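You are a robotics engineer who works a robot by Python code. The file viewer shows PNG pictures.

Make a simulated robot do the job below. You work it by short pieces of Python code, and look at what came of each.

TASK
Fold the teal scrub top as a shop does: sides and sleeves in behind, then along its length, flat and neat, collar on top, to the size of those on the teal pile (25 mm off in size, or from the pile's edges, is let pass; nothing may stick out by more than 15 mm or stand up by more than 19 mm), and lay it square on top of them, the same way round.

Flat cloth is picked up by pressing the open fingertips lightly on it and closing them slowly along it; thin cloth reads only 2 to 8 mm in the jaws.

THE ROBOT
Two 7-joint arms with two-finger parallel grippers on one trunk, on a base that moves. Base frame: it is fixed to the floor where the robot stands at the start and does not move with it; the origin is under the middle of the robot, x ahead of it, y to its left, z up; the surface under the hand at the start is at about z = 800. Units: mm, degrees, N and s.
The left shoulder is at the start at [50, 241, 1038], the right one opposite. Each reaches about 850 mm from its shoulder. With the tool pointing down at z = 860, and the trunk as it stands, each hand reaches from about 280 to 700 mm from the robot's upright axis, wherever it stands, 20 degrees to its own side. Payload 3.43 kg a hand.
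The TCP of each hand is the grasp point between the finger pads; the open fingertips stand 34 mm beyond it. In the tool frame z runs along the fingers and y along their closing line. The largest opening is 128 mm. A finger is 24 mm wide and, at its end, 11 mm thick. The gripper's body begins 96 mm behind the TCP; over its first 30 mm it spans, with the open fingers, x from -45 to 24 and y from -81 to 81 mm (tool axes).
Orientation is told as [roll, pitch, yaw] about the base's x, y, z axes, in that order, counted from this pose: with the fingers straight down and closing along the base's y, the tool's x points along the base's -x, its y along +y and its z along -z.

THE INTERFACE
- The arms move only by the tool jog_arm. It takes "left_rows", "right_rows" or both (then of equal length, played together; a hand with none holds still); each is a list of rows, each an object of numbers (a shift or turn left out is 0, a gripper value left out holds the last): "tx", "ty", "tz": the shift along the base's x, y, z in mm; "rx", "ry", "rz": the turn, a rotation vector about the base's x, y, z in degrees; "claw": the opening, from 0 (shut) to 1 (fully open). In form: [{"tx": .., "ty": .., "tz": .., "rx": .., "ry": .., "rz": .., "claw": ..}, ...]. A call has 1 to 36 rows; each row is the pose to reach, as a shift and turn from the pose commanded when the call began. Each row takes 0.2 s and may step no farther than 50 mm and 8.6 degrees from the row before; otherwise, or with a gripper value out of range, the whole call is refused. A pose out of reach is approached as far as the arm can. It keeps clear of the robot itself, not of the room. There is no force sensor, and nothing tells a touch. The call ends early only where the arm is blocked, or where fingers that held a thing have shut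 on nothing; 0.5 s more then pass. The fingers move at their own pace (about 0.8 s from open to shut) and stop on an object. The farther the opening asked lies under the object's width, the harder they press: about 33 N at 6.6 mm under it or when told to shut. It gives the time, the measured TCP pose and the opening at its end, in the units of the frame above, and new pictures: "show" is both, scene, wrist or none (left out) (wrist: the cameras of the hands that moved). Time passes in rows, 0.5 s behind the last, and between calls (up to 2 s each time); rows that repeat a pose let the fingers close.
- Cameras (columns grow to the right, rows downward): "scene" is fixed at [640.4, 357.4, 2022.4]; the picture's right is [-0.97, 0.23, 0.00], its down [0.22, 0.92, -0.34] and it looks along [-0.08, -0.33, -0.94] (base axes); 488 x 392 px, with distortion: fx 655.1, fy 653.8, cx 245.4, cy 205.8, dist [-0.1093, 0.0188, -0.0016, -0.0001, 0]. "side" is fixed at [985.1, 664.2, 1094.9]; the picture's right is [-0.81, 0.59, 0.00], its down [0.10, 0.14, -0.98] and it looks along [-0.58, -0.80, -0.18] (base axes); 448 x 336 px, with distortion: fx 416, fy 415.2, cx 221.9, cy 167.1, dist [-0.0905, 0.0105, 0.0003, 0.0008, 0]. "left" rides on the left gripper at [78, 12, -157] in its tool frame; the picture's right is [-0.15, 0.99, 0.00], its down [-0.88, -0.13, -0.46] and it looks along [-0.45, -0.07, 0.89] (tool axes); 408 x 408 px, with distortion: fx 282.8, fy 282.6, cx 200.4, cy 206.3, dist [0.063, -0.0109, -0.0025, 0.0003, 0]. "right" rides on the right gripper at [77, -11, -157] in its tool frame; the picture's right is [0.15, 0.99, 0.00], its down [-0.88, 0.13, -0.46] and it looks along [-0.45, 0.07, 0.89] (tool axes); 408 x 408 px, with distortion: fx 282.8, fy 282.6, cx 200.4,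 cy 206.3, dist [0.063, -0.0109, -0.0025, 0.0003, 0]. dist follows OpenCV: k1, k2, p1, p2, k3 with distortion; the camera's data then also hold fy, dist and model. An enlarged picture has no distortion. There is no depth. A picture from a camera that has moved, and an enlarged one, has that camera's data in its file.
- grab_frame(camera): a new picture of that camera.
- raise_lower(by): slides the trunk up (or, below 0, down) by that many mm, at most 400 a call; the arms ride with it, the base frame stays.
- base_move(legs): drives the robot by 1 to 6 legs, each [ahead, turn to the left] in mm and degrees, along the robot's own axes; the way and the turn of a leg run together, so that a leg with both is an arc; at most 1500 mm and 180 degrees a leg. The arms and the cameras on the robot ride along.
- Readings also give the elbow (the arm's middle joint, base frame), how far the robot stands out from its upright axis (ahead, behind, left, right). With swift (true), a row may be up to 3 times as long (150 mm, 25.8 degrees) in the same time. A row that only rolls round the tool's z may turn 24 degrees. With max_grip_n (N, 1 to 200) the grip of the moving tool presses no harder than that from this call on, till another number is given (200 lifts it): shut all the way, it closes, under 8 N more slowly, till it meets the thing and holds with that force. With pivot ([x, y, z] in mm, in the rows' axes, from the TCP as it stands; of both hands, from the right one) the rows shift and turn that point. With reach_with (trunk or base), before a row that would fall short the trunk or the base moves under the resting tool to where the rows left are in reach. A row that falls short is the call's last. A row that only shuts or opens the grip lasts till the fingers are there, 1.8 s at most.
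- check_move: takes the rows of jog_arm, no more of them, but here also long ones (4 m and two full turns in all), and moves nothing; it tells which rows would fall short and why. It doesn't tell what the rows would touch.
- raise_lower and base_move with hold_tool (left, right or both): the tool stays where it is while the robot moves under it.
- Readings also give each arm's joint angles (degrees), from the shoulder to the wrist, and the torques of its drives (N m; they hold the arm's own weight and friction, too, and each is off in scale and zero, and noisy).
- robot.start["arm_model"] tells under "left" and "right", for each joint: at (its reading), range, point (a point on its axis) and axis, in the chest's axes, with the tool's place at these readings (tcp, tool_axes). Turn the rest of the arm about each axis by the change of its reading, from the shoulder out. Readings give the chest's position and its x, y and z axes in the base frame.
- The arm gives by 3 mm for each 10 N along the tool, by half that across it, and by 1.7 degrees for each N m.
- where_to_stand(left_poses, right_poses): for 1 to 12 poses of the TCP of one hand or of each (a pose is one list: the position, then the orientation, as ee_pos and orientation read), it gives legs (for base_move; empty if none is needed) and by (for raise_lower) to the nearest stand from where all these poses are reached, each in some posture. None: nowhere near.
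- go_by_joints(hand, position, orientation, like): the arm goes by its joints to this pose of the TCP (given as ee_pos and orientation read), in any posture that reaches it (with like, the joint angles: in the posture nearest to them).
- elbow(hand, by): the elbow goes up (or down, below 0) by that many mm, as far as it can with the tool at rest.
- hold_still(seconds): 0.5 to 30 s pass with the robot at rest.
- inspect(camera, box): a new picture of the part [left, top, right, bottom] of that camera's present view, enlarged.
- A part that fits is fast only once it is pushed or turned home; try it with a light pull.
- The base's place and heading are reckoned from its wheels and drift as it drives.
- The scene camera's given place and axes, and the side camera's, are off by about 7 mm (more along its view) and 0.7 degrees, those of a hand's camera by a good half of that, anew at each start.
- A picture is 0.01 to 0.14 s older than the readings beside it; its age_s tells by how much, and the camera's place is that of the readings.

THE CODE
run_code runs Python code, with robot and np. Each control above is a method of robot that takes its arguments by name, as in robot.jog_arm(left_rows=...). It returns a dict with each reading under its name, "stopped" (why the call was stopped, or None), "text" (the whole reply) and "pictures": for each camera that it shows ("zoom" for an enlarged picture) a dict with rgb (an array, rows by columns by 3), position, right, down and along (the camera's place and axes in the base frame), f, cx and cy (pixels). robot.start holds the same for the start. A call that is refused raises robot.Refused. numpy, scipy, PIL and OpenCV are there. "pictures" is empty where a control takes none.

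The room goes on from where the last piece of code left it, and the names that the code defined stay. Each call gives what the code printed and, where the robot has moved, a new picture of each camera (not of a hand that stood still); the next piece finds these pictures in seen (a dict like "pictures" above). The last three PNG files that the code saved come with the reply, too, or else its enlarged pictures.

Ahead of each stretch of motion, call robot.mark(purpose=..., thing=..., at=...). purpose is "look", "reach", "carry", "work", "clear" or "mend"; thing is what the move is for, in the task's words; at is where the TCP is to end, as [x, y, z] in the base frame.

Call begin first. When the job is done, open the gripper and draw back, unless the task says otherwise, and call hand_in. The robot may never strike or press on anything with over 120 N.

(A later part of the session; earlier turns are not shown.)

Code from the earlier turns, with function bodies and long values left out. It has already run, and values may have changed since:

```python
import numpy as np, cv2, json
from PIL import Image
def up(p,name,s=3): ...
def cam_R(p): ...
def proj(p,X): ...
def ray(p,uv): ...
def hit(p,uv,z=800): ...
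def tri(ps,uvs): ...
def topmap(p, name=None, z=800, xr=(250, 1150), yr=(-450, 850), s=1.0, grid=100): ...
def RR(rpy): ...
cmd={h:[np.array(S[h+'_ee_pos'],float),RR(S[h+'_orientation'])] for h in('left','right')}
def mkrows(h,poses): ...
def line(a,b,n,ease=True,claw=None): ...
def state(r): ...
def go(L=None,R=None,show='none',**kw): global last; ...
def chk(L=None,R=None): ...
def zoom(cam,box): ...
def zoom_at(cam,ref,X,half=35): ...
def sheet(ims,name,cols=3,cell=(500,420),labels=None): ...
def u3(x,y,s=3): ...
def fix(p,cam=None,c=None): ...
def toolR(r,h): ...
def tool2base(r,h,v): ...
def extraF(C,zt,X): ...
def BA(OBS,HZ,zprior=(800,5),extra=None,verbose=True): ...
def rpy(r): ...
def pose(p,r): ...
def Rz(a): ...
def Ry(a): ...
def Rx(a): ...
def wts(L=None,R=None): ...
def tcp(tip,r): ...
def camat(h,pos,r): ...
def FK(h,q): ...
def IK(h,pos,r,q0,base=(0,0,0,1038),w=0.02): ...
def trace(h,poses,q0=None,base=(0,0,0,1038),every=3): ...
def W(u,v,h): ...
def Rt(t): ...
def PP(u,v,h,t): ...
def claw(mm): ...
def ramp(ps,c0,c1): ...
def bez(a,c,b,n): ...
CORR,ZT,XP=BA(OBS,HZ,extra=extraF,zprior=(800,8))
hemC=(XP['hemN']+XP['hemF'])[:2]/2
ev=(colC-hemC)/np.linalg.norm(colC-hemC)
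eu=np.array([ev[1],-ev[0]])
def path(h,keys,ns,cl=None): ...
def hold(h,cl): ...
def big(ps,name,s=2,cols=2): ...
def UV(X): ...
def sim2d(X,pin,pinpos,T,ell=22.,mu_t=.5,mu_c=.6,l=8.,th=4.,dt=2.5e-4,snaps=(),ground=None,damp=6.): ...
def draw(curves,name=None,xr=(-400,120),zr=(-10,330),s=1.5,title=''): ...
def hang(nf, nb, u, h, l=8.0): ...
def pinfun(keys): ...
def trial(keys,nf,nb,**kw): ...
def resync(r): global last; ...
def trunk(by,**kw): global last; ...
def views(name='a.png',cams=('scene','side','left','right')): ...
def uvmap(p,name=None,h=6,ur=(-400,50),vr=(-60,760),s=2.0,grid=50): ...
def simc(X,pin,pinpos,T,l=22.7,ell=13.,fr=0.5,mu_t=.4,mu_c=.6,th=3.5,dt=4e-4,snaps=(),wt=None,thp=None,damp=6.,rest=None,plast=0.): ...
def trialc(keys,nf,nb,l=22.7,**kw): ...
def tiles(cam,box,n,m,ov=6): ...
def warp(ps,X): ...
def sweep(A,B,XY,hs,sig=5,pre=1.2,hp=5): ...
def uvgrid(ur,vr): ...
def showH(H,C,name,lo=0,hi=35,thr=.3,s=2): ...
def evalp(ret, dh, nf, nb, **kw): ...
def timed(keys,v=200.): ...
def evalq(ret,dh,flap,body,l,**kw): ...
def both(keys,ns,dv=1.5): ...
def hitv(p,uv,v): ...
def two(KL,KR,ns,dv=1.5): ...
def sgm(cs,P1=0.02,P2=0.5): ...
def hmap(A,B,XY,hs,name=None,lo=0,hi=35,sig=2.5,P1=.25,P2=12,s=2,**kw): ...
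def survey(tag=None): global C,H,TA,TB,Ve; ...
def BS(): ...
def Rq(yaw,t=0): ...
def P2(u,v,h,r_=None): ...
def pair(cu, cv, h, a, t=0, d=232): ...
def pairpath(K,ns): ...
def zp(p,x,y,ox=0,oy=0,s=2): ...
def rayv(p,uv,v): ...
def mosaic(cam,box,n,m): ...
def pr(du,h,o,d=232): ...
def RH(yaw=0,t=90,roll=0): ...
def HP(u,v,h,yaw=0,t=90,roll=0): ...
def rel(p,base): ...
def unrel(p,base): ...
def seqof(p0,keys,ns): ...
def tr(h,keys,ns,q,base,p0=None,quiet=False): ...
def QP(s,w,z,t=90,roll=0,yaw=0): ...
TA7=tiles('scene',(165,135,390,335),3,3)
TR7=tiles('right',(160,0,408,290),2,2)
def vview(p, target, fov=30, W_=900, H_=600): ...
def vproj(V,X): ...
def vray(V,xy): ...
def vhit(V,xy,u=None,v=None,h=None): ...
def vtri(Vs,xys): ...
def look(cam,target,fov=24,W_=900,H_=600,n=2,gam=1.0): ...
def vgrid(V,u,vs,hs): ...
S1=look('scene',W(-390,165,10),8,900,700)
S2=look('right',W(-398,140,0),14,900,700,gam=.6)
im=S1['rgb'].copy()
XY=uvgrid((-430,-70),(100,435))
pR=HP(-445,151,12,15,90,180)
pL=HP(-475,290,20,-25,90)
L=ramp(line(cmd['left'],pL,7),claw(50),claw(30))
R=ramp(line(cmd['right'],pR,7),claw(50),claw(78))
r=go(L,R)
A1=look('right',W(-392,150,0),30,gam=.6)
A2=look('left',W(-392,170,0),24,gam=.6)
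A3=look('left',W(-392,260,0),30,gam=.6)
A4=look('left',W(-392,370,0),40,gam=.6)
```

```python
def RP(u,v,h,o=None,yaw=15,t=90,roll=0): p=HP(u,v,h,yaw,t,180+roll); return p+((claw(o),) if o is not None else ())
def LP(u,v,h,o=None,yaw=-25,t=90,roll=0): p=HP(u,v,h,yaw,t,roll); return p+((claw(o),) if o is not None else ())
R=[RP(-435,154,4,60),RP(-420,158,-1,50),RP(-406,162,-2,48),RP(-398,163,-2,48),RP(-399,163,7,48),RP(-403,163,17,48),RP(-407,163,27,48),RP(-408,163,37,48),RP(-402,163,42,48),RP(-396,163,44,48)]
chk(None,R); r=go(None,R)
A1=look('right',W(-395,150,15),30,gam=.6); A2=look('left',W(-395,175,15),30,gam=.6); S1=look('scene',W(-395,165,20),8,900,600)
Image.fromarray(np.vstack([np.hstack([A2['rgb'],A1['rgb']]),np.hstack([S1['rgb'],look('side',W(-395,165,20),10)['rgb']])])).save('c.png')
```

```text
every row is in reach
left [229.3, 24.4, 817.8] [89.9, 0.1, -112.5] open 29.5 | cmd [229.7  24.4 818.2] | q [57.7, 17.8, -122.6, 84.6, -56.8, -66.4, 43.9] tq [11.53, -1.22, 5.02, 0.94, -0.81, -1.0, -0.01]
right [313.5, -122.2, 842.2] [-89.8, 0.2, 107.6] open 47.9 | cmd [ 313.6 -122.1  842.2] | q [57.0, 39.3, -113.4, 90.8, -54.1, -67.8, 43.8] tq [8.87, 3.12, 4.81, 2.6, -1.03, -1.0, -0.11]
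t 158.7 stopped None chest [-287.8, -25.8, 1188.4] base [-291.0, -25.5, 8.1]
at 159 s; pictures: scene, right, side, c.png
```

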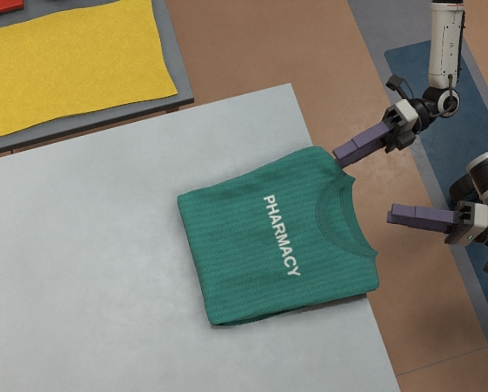

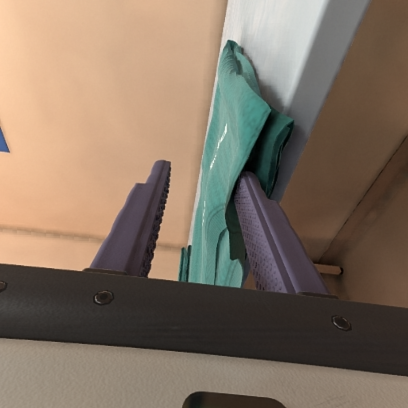

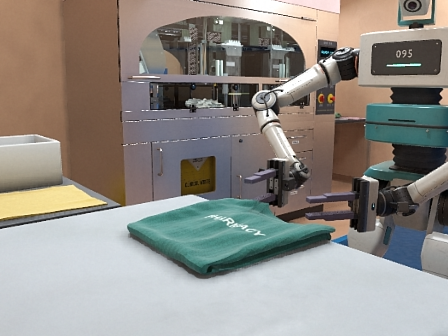

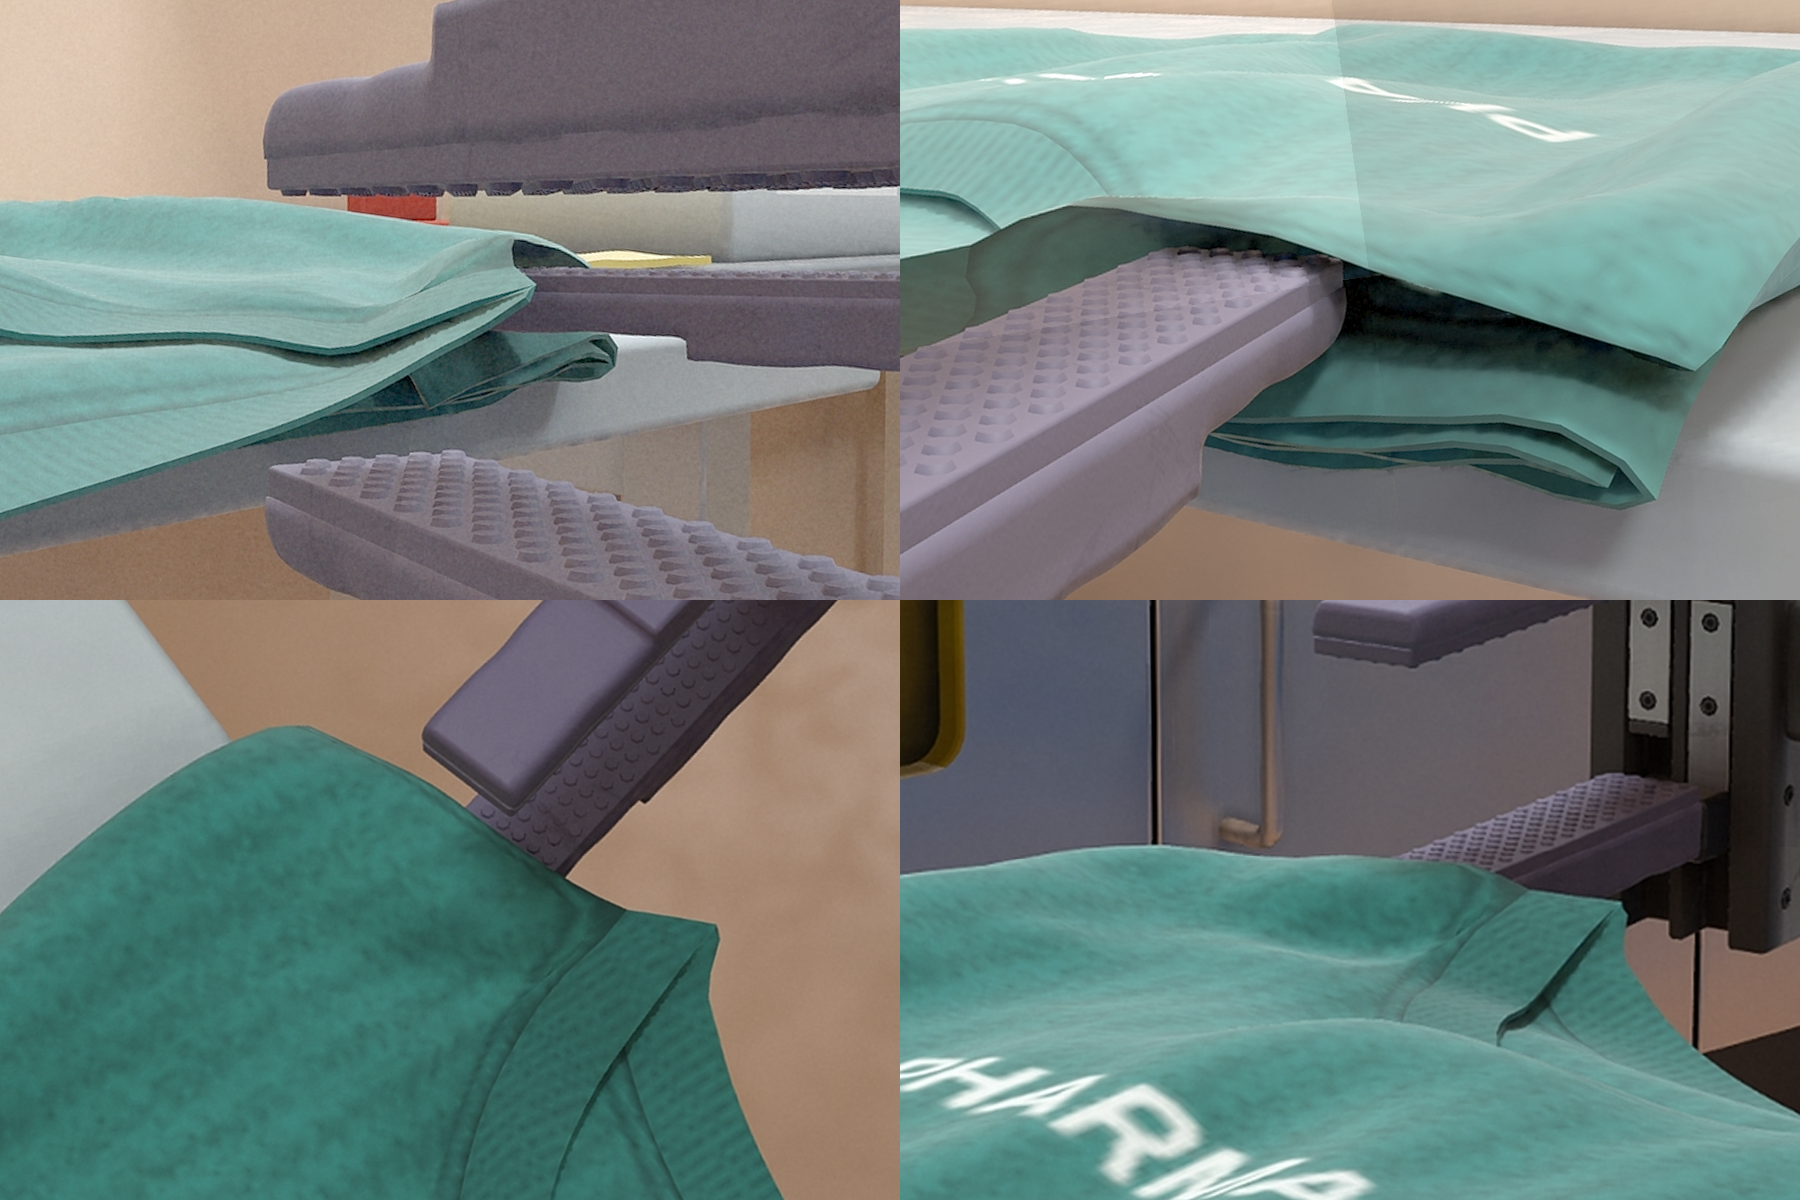

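```python
R=[RP(-395,163,40,30),RP(-394,163,36,14),RP(-394,163,34,0),RP(-394,163,34,0),RP(-394,163,34,0),RP(-394,163,34,0)]
R+=[p[:2]+(0,) for p in line(RP(-394,163,34),RP(-379,186,112,None,15,82),8)]
chk(None,R); r=go(None,R)
V10=views('v.png')
A1=look('right',W(-385,160,50),44,gam=.6); A2=look('left',W(-390,200,30),44,gam=.55); S1=look('scene',W(-300,200,40),18,900,600)
Image.fromarray(np.vstack([np.hstack([A2['rgb'],A1['rgb']]),np.hstack([S1['rgb'],look('side',W(-300,220,40),28)['rgb']])])).save('c.png')
```

```text
every row is in reach
left [229.3, 24.4, 817.9] [89.9, 0.1, -112.5] open 29.5 | cmd [229.7  24.4 818.2] | q [57.7, 17.8, -122.5, 84.6, -56.8, -66.4, 43.9] tq [11.61, -0.62, 4.9, 0.87, -0.78, -0.96, -0.05]
right [329.7, -98.0, 915.5] [-81.9, 0.0, 107.7] open 2.5 | cmd [329.8 -98.2 914.9] | q [68.4, 43.5, -109.5, 105.2, -32.8, -61.3, 26.9] tq [8.65, 2.31, 5.8, 2.21, -1.35, -0.67, -0.07]
t 162.1 stopped None chest [-287.8, -25.8, 1188.1] base [-291.0, -25.5, 8.1]
at 162 s; pictures: scene, right, side, v.png, c.png
```

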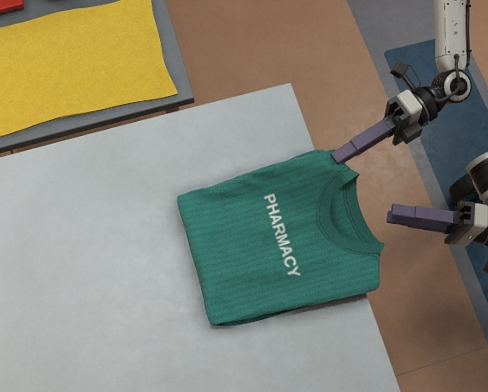

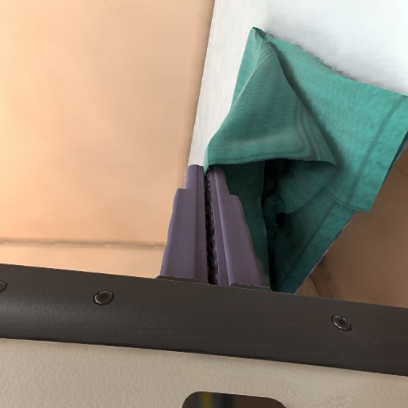

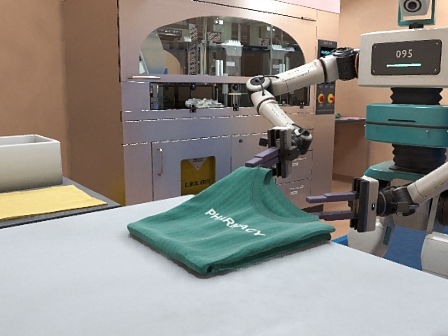

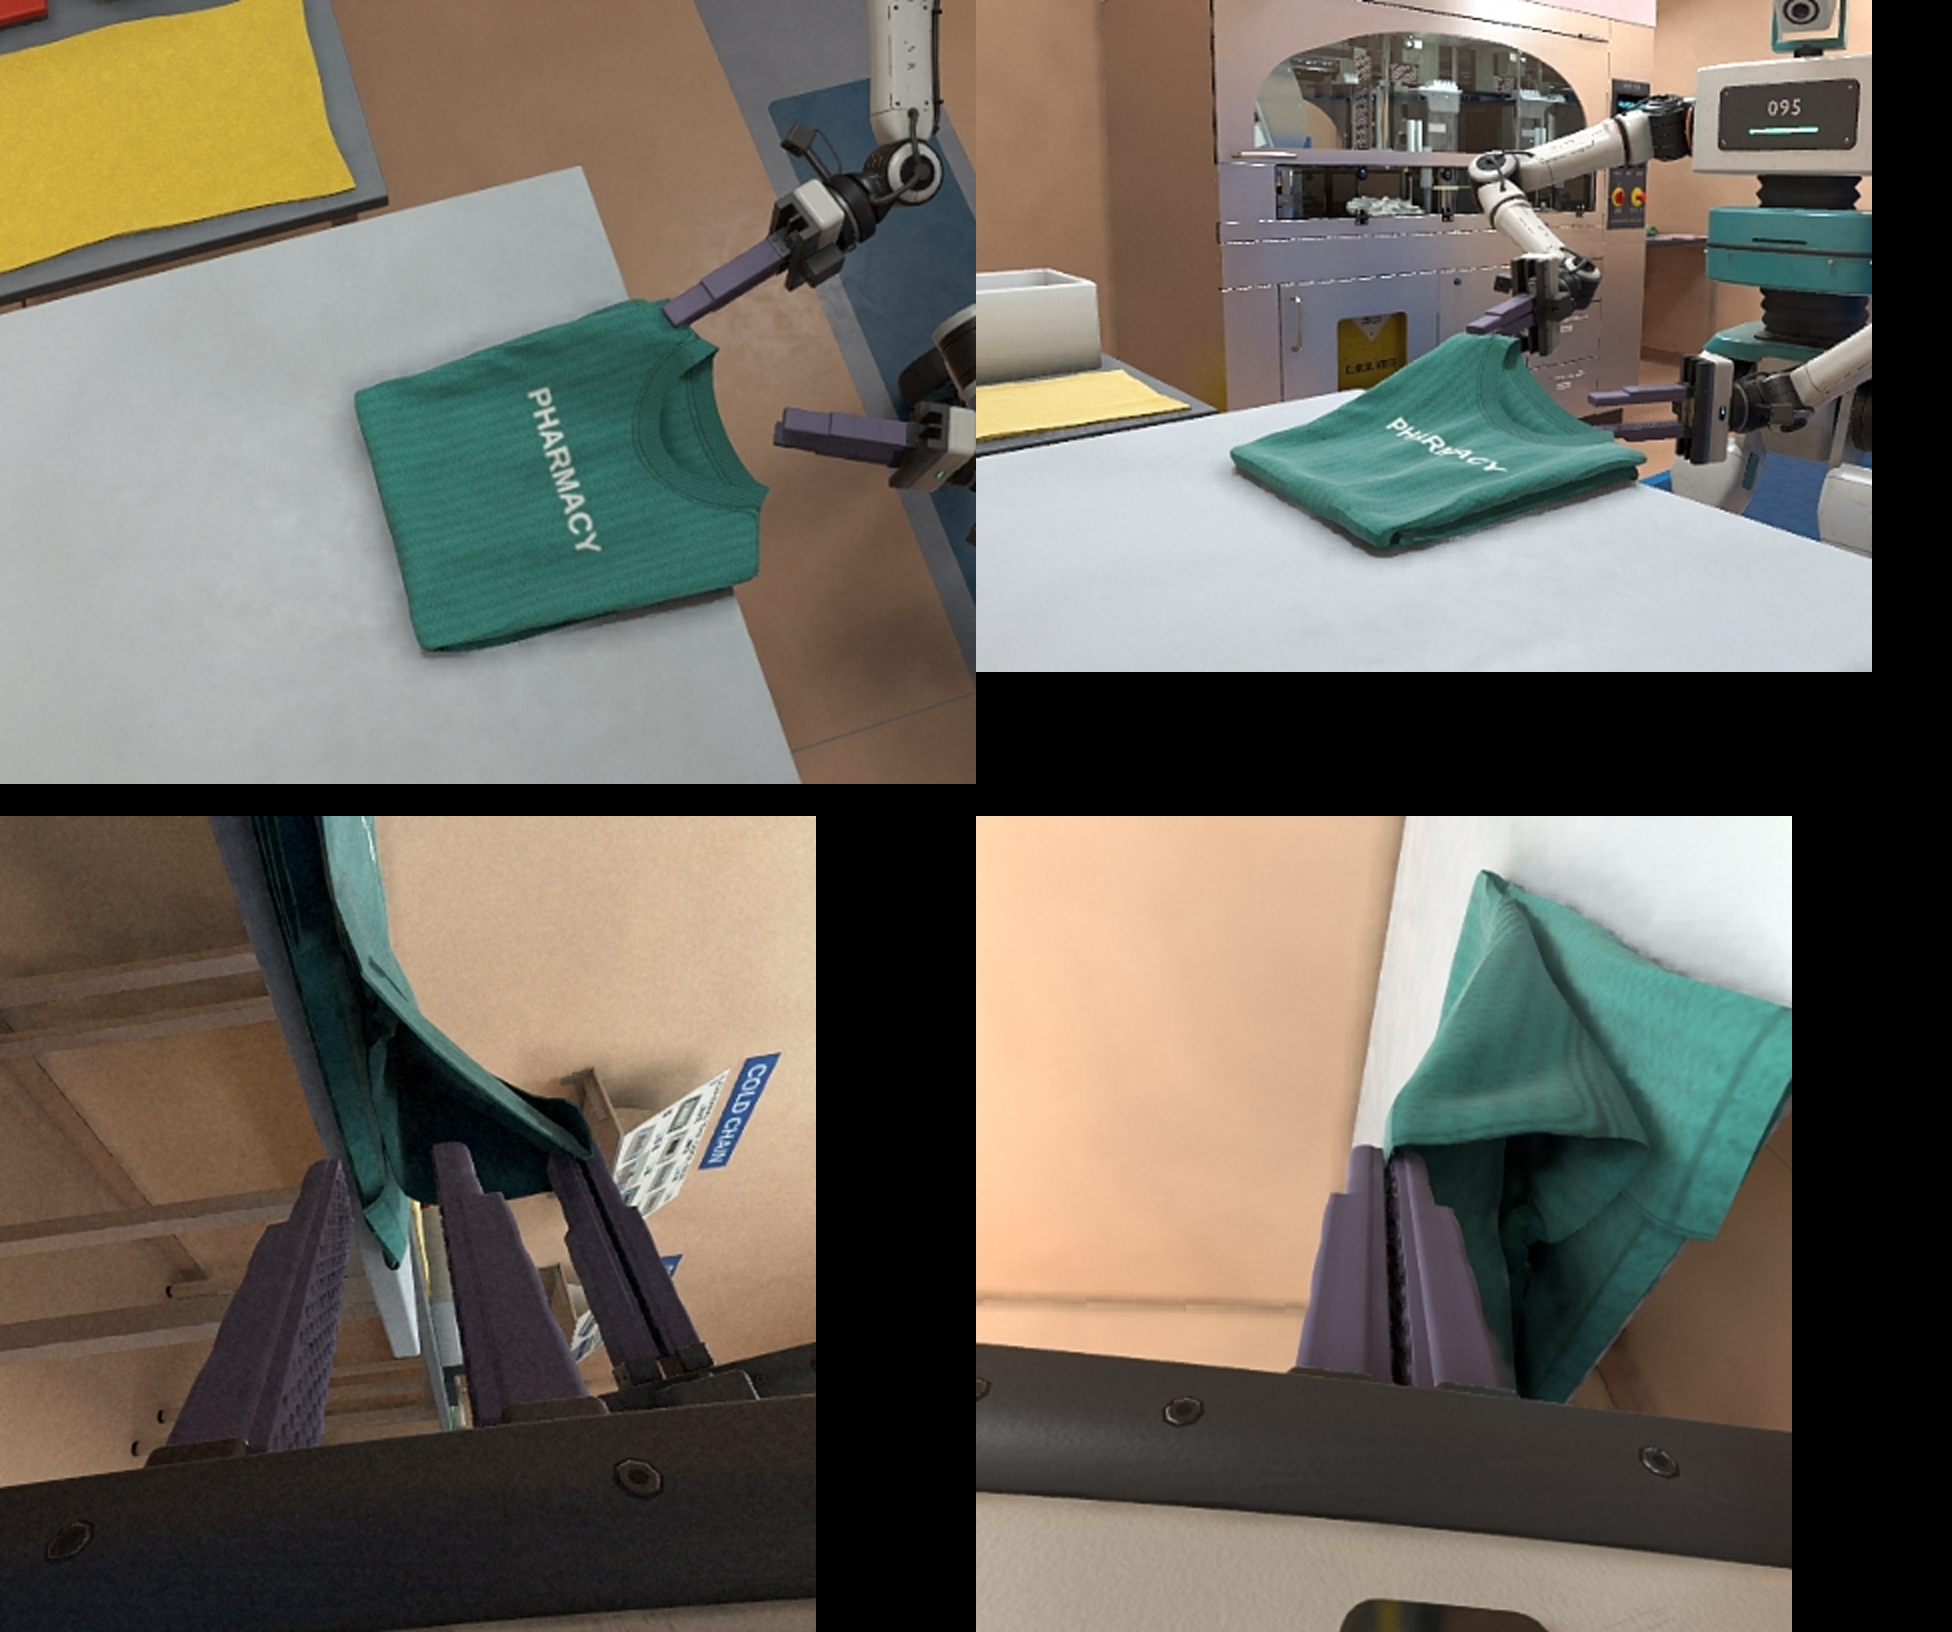

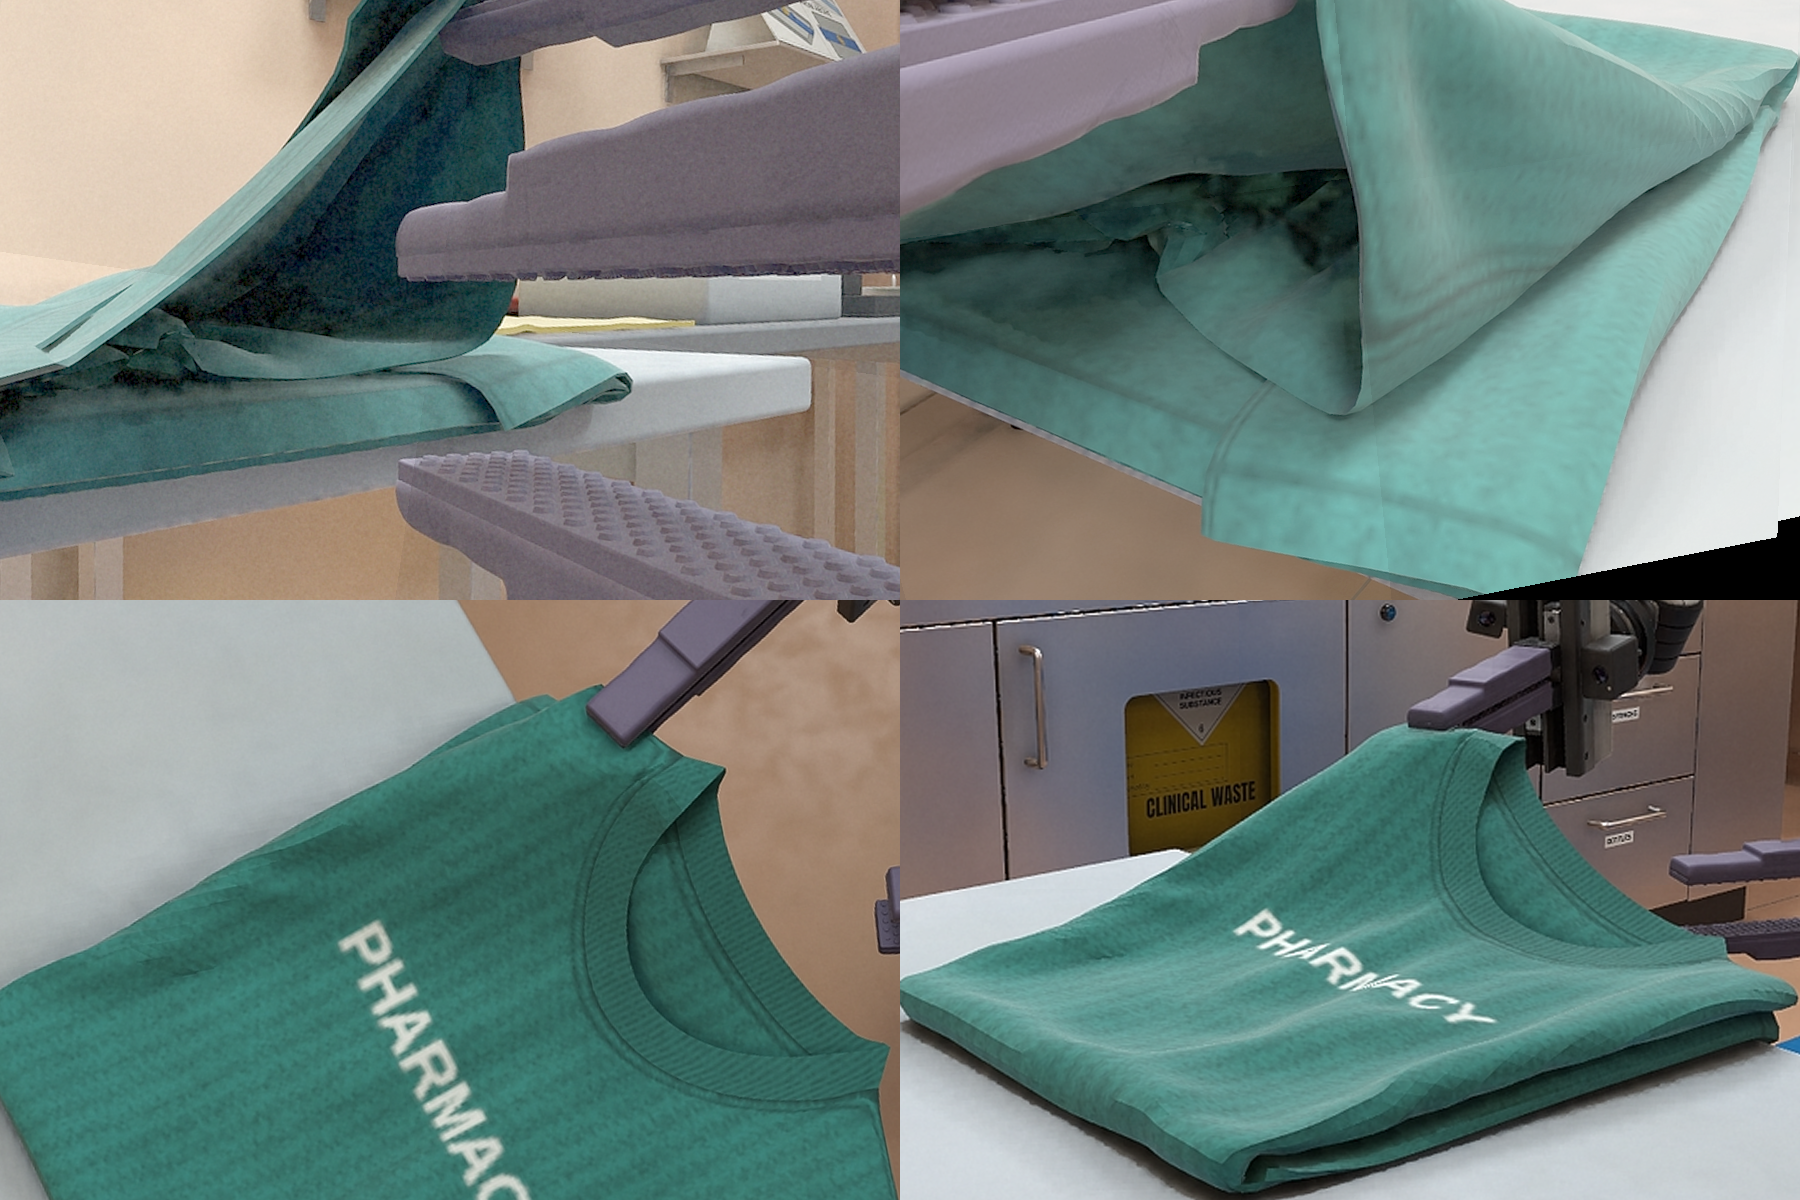

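```python
B1=look('right',W(-330,250,15),20,gam=.45); B2=look('left',W(-335,255,15),24,gam=.4); B3=look('right',W(-385,175,0),22,gam=.7); B4=look('left',W(-390,175,0),18,gam=.6)
Image.fromarray(np.vstack([np.hstack([B2['rgb'],B1['rgb']]),np.hstack([B4['rgb'],B3['rgb']])])).save('c.png')
print('G corner',vtri([A2,A1],[(507,430),(303,537)]))
print('cuff top',vtri([A2,A1],[(185,340),(258,280)]))
TR=tiles('right',(200,20,408,300),2,3); uvmap([V10['right']]+TR,'b.png',h=6,ur=(-420,-70),vr=(80,330),s=3,grid=20)
```

```text
G corner (array([-400.5,  187. ,   -7.5]), [0.4, 0.4])
cuff top (array([-338.5,  250.2,   13.8]), [5.7, 5.7])
at 162 s; pictures: c.png, b.png
```

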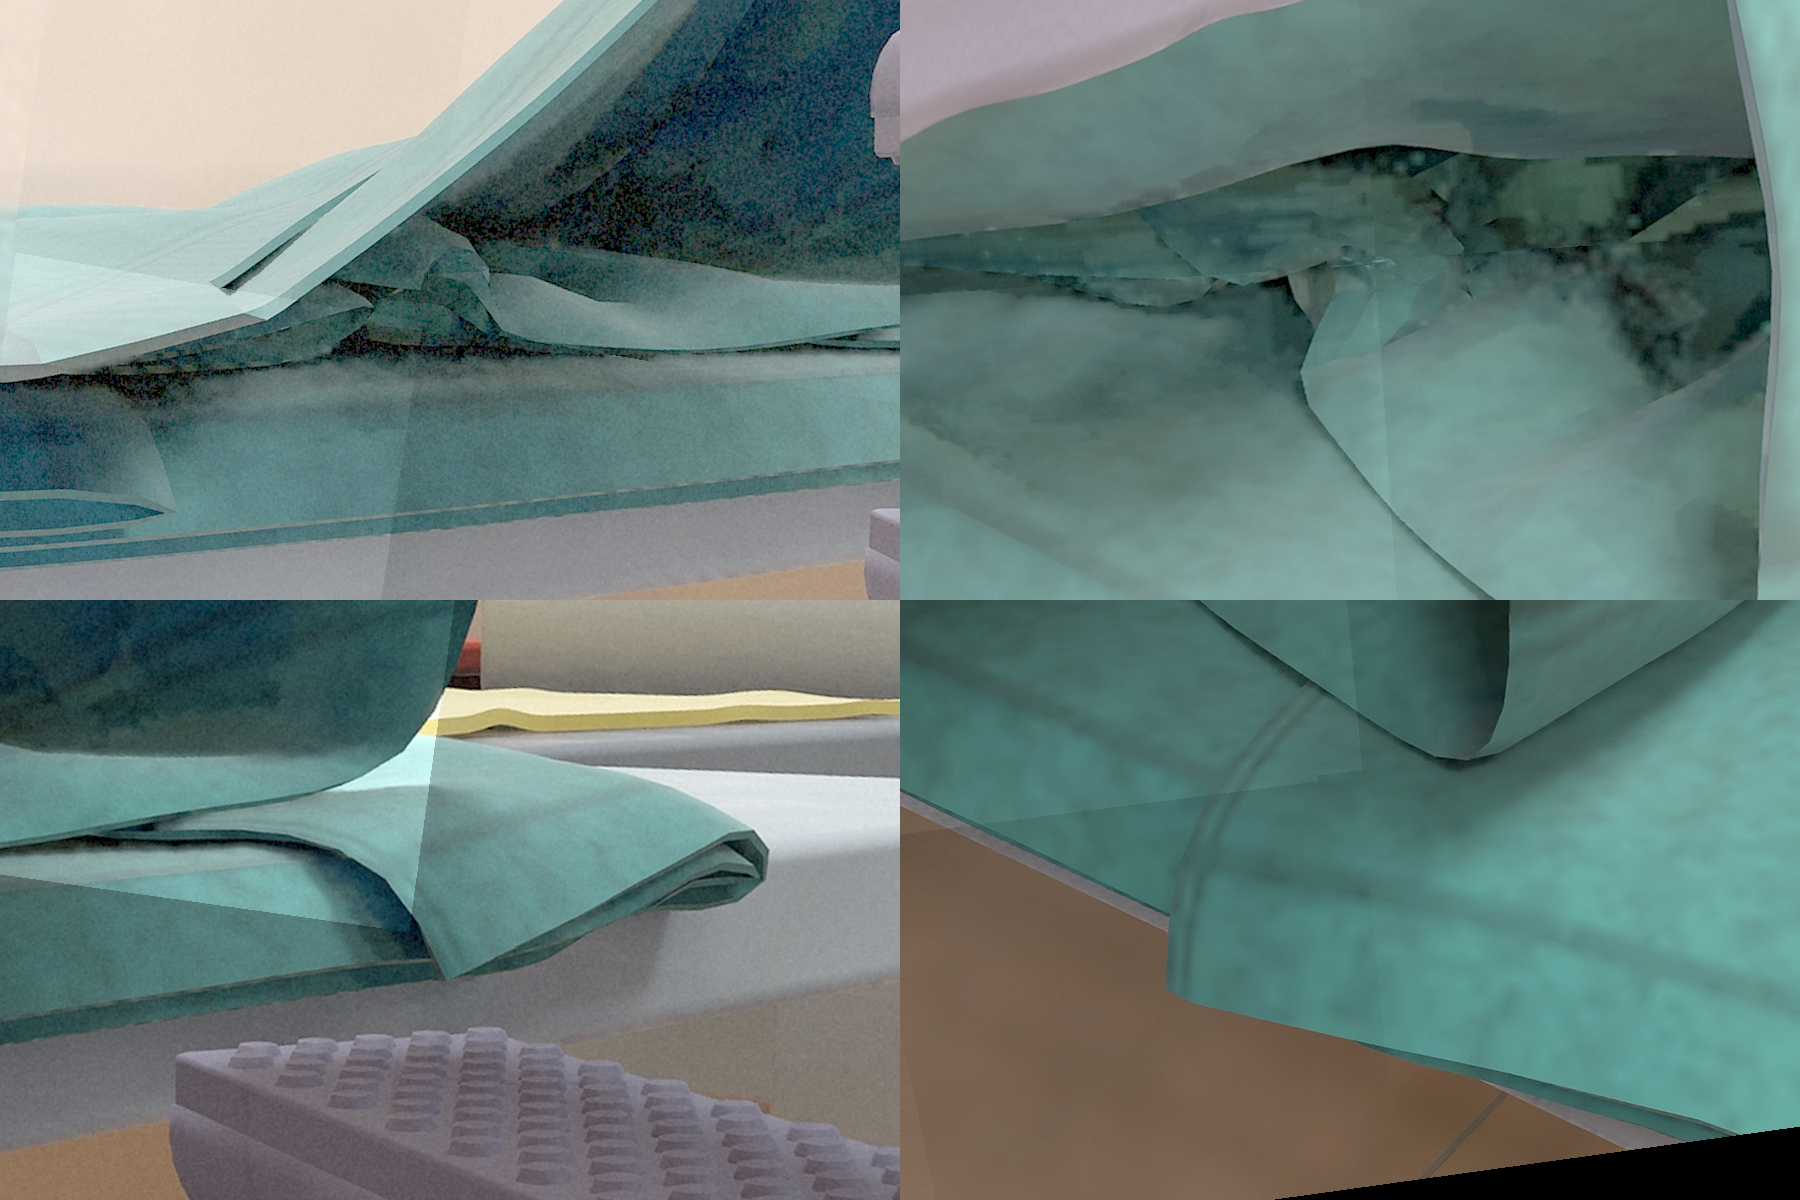

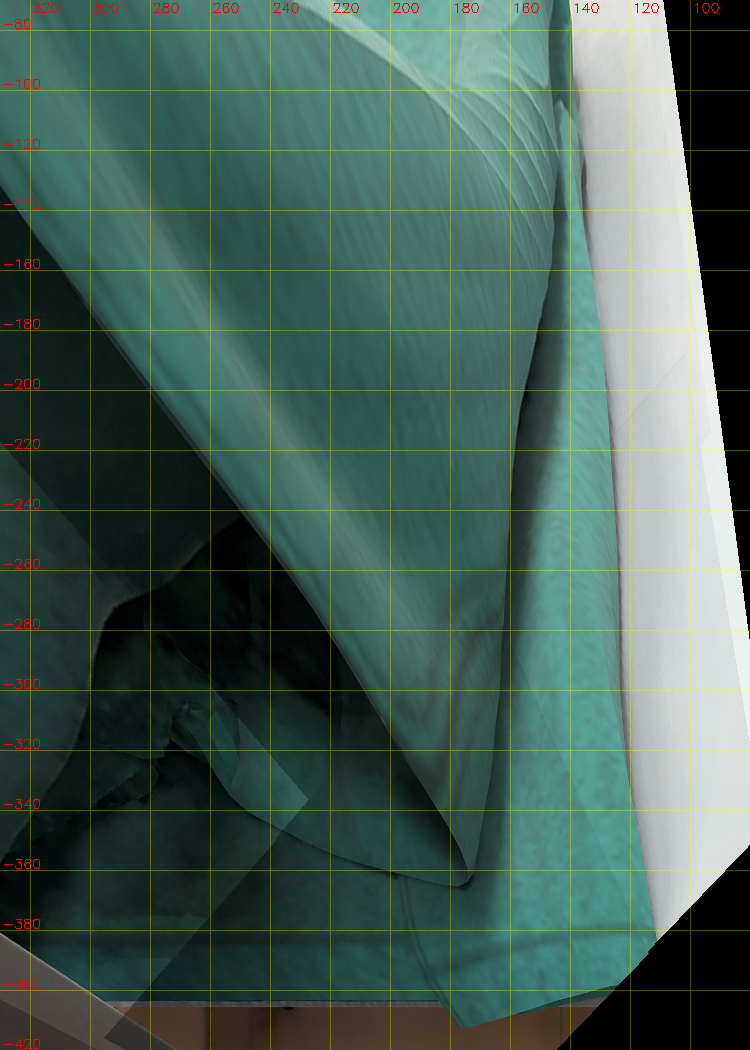

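```python
R=[p[:2]+(0,) for p in line(RP(-379,186,112,None,15,82),RP(-338,243,170,None,20,72),7)]
L=ramp(line(cmd['left'],LP(-450,235,45,None,-15,82),7),claw(30),claw(44))
chk(L,R); r=go(L,R); print(r['left_elbow'])
def look_avg(cam,target,fov,k=4,gam=.5,W_=900,H_=600):
    Vs=[look(cam,target,fov,W_,H_) for _ in range(k)]; V=Vs[0]; V['rgb']=(255*(np.mean([v['rgb'] for v in Vs],0)/255.)**gam).astype(np.uint8); return V
V11=views('v.png')
B2=look_avg('left',W(-320,265,25),26,gam=.45); B1=look('right',W(-290,215,15),50,gam=.6); B3=look('left',W(-370,230,50),50,gam=.55)
Image.fromarray(np.vstack([np.hstack([B2['rgb'],B1['rgb']]),np.hstack([B3['rgb'],look('side',W(-280,250,70),30)['rgb']])])).save('c.png')
```

```text
every row is in reach
left [255.0, -35.3, 847.6] [82.1, 0.1, -102.4] open 44.6 | cmd [255.8 -35.1 847.9] | q [58.8, 7.0, -113.2, 85.1, -32.9, -70.2, 24.6] tq [11.76, -2.14, 5.23, 0.68, -1.12, -0.56, 0.02]
right [370.1, -41.7, 978.8] [-72.2, -0.1, 112.7] open 2.5 | cmd [370.3 -41.6 978.7] | q [84.6, 38.0, -108.5, 102.7, -3.0, -49.6, 11.8] tq [9.94, 0.78, 6.48, 1.31, -1.23, -0.38, -0.07]
t 164.5 stopped None chest [-287.8, -25.9, 1188.3] base [-291.0, -25.5, 8.1]
[-18.0, 277.0, 1021.0]
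at 165 s; pictures: scene, right, left, side, v.png, c.png
```

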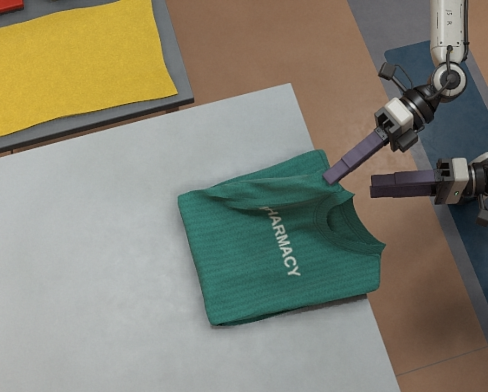

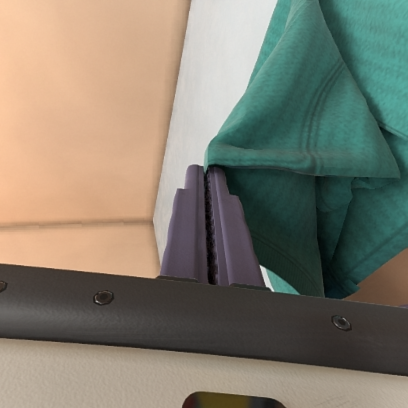

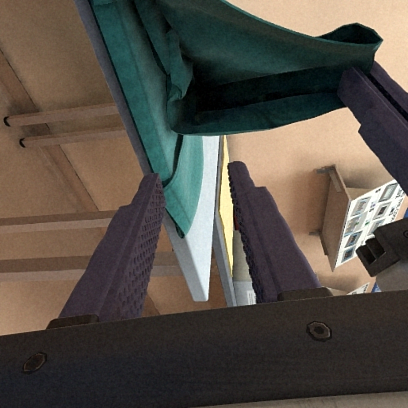

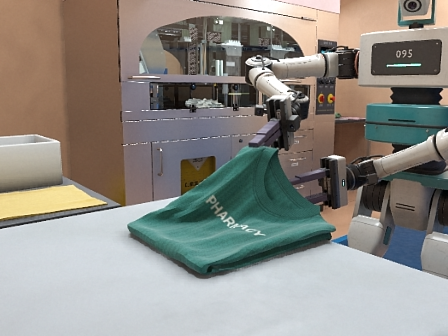

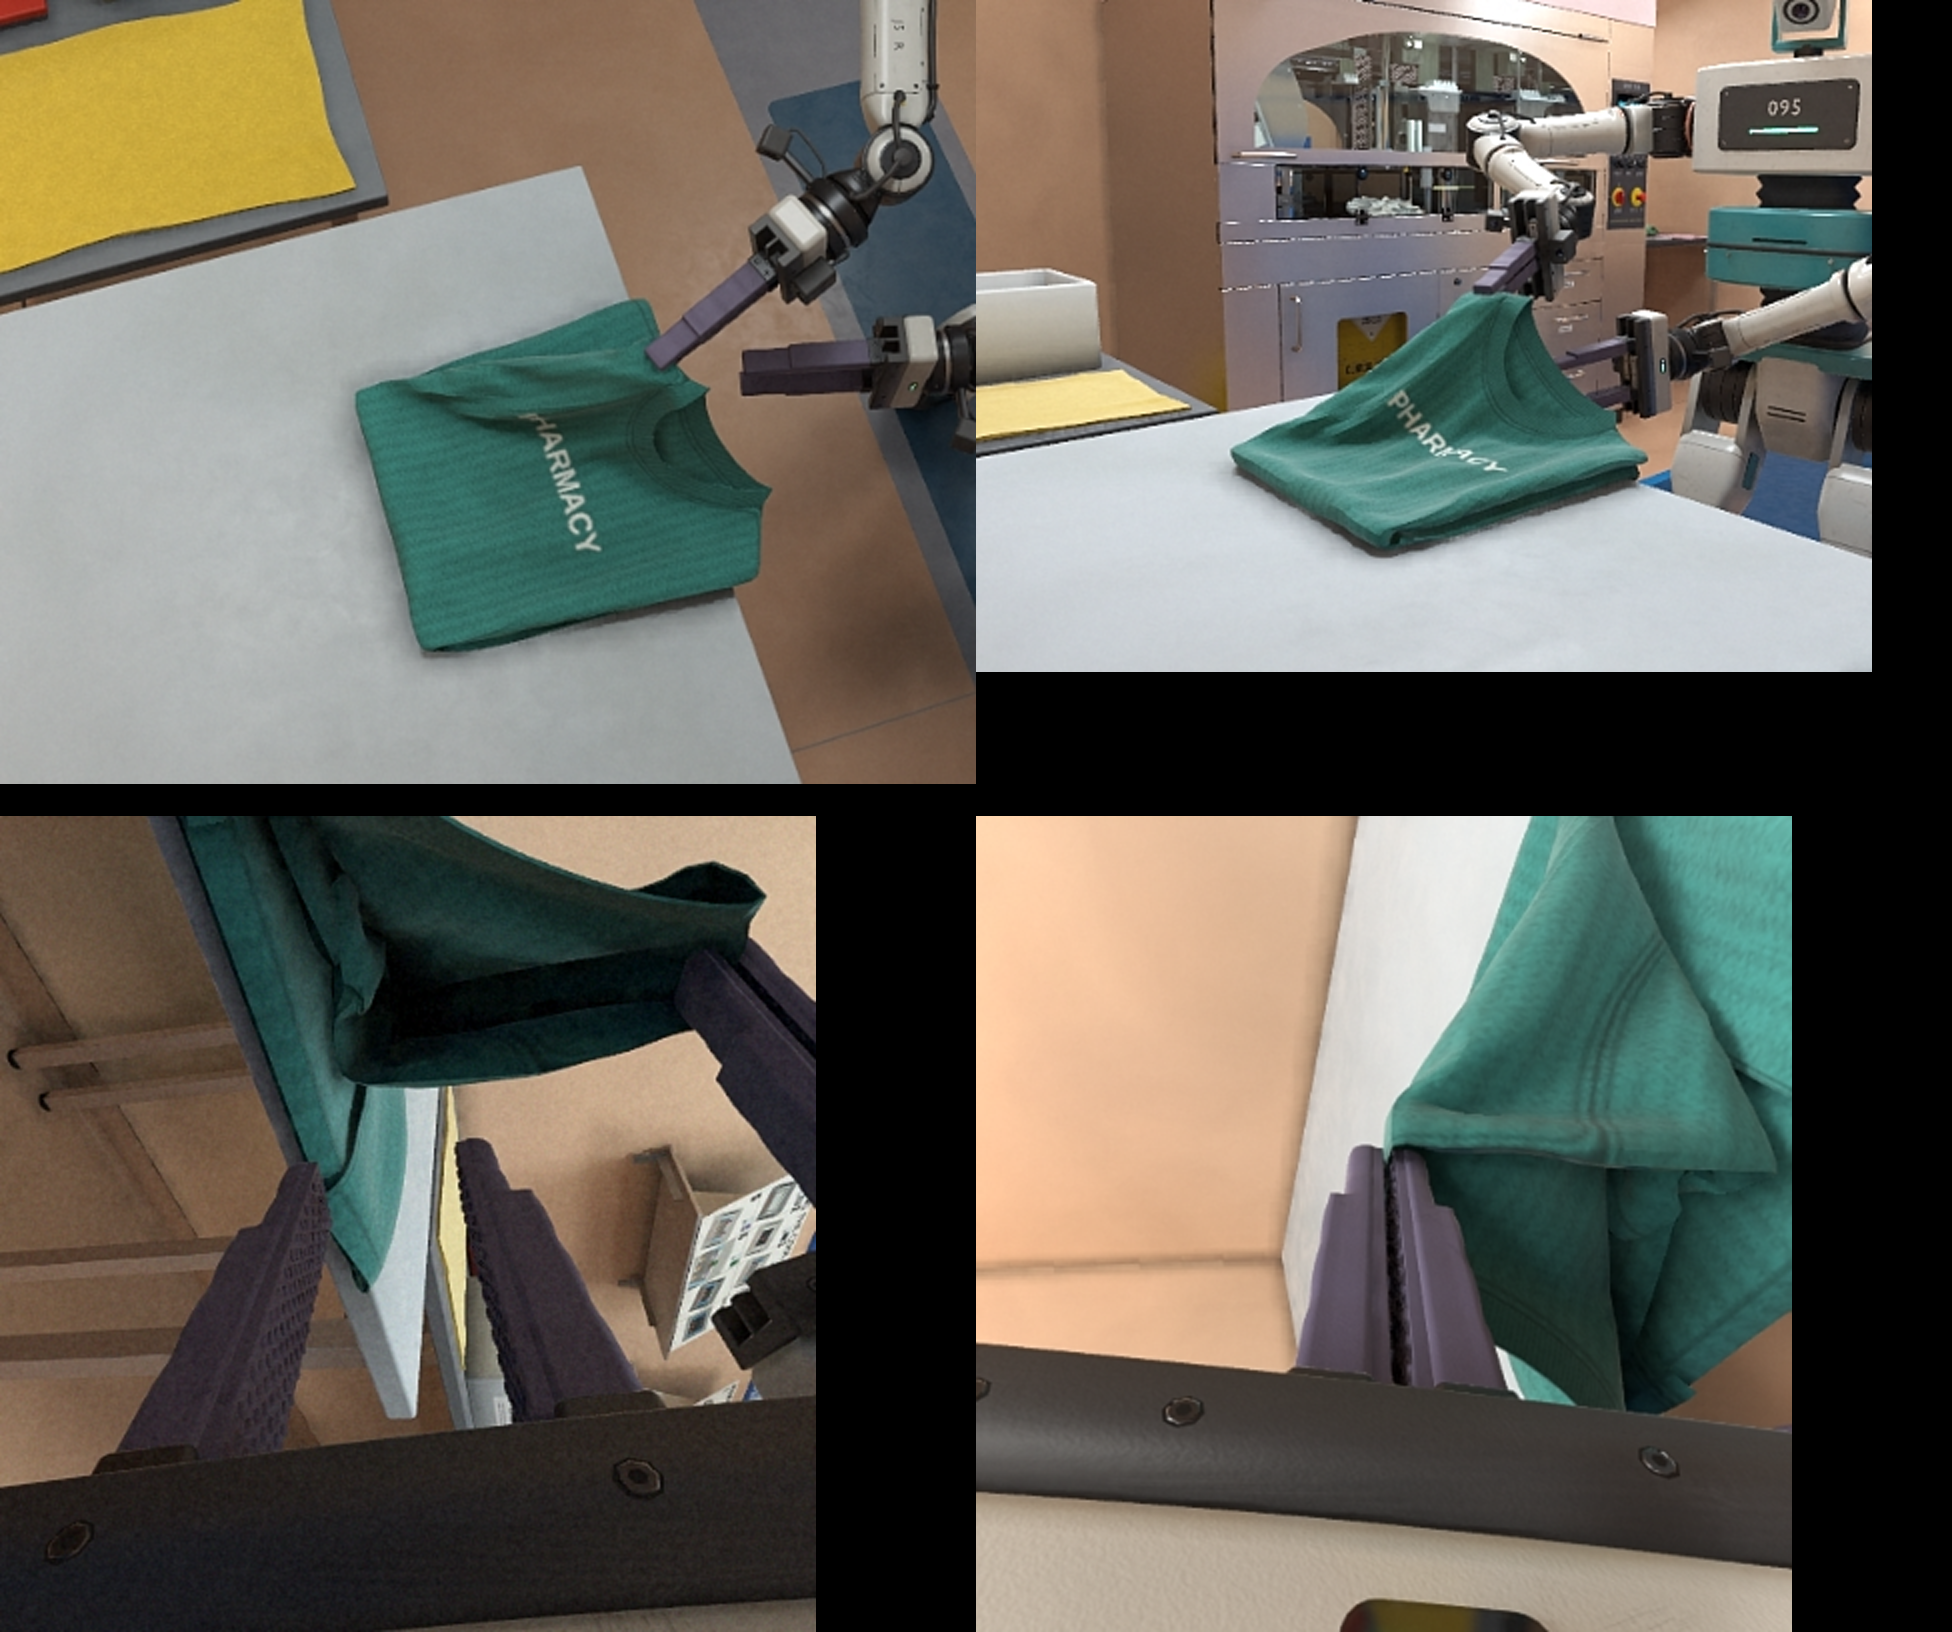

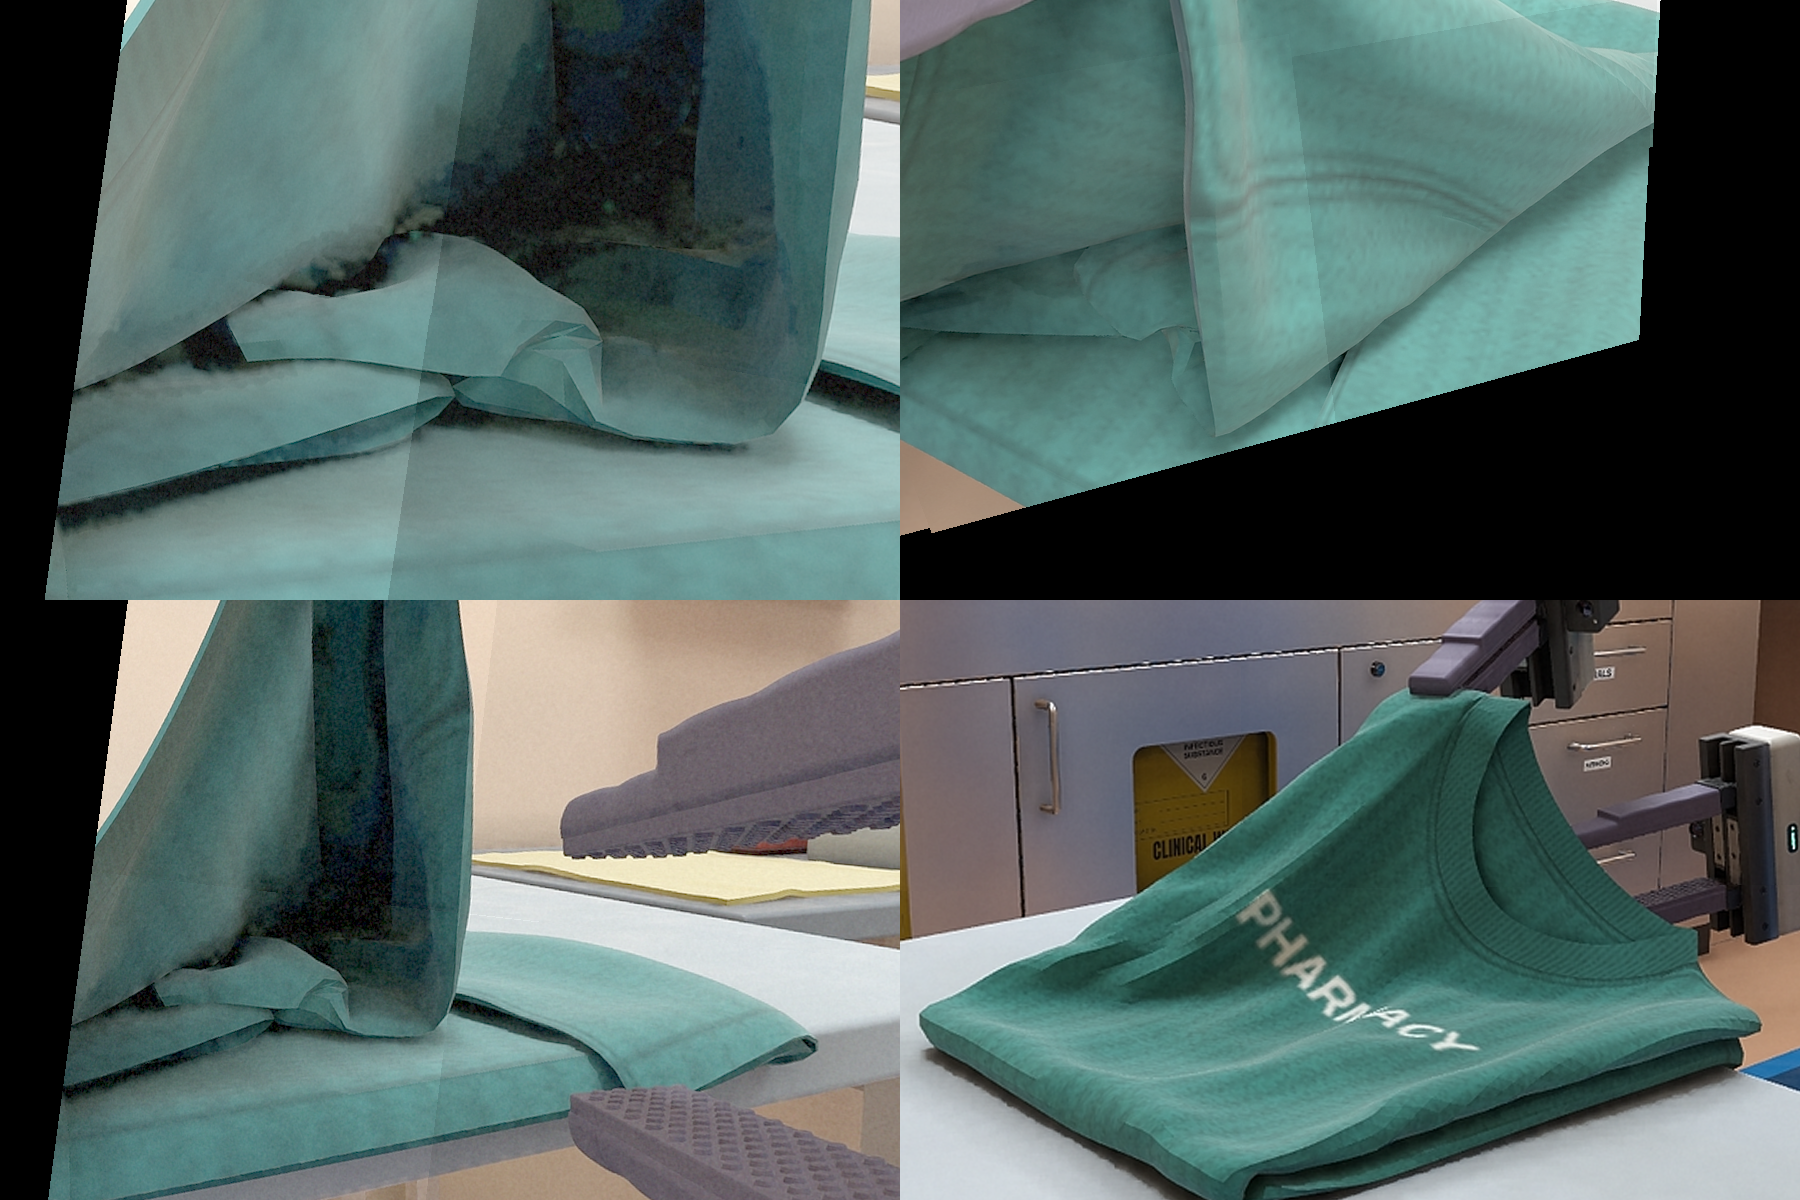

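```python
C1=look_avg('left',W(-315,290,20),22,k=5,gam=.4,W_=950,H_=700); C2=look_avg('right',W(-315,295,20),18,k=5,gam=.45,W_=950,H_=700)
def stretch(im,lo=2,hi=99.5):
    g=im.astype(float); m=g.sum(2)>0; a,b=np.percentile(g[m][:,1],[lo,hi]); return np.clip((g-a*.6)/(b-a*.6)*255,0,255).astype(np.uint8)
Image.fromarray(np.hstack([stretch(C1['rgb']),stretch(C2['rgb'])])).save('c.png')
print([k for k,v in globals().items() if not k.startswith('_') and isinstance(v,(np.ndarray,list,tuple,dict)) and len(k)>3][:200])
```

```text
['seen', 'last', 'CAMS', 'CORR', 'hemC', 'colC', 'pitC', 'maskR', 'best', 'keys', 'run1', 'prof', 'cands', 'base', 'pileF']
at 165 s; pictures: c.png
```

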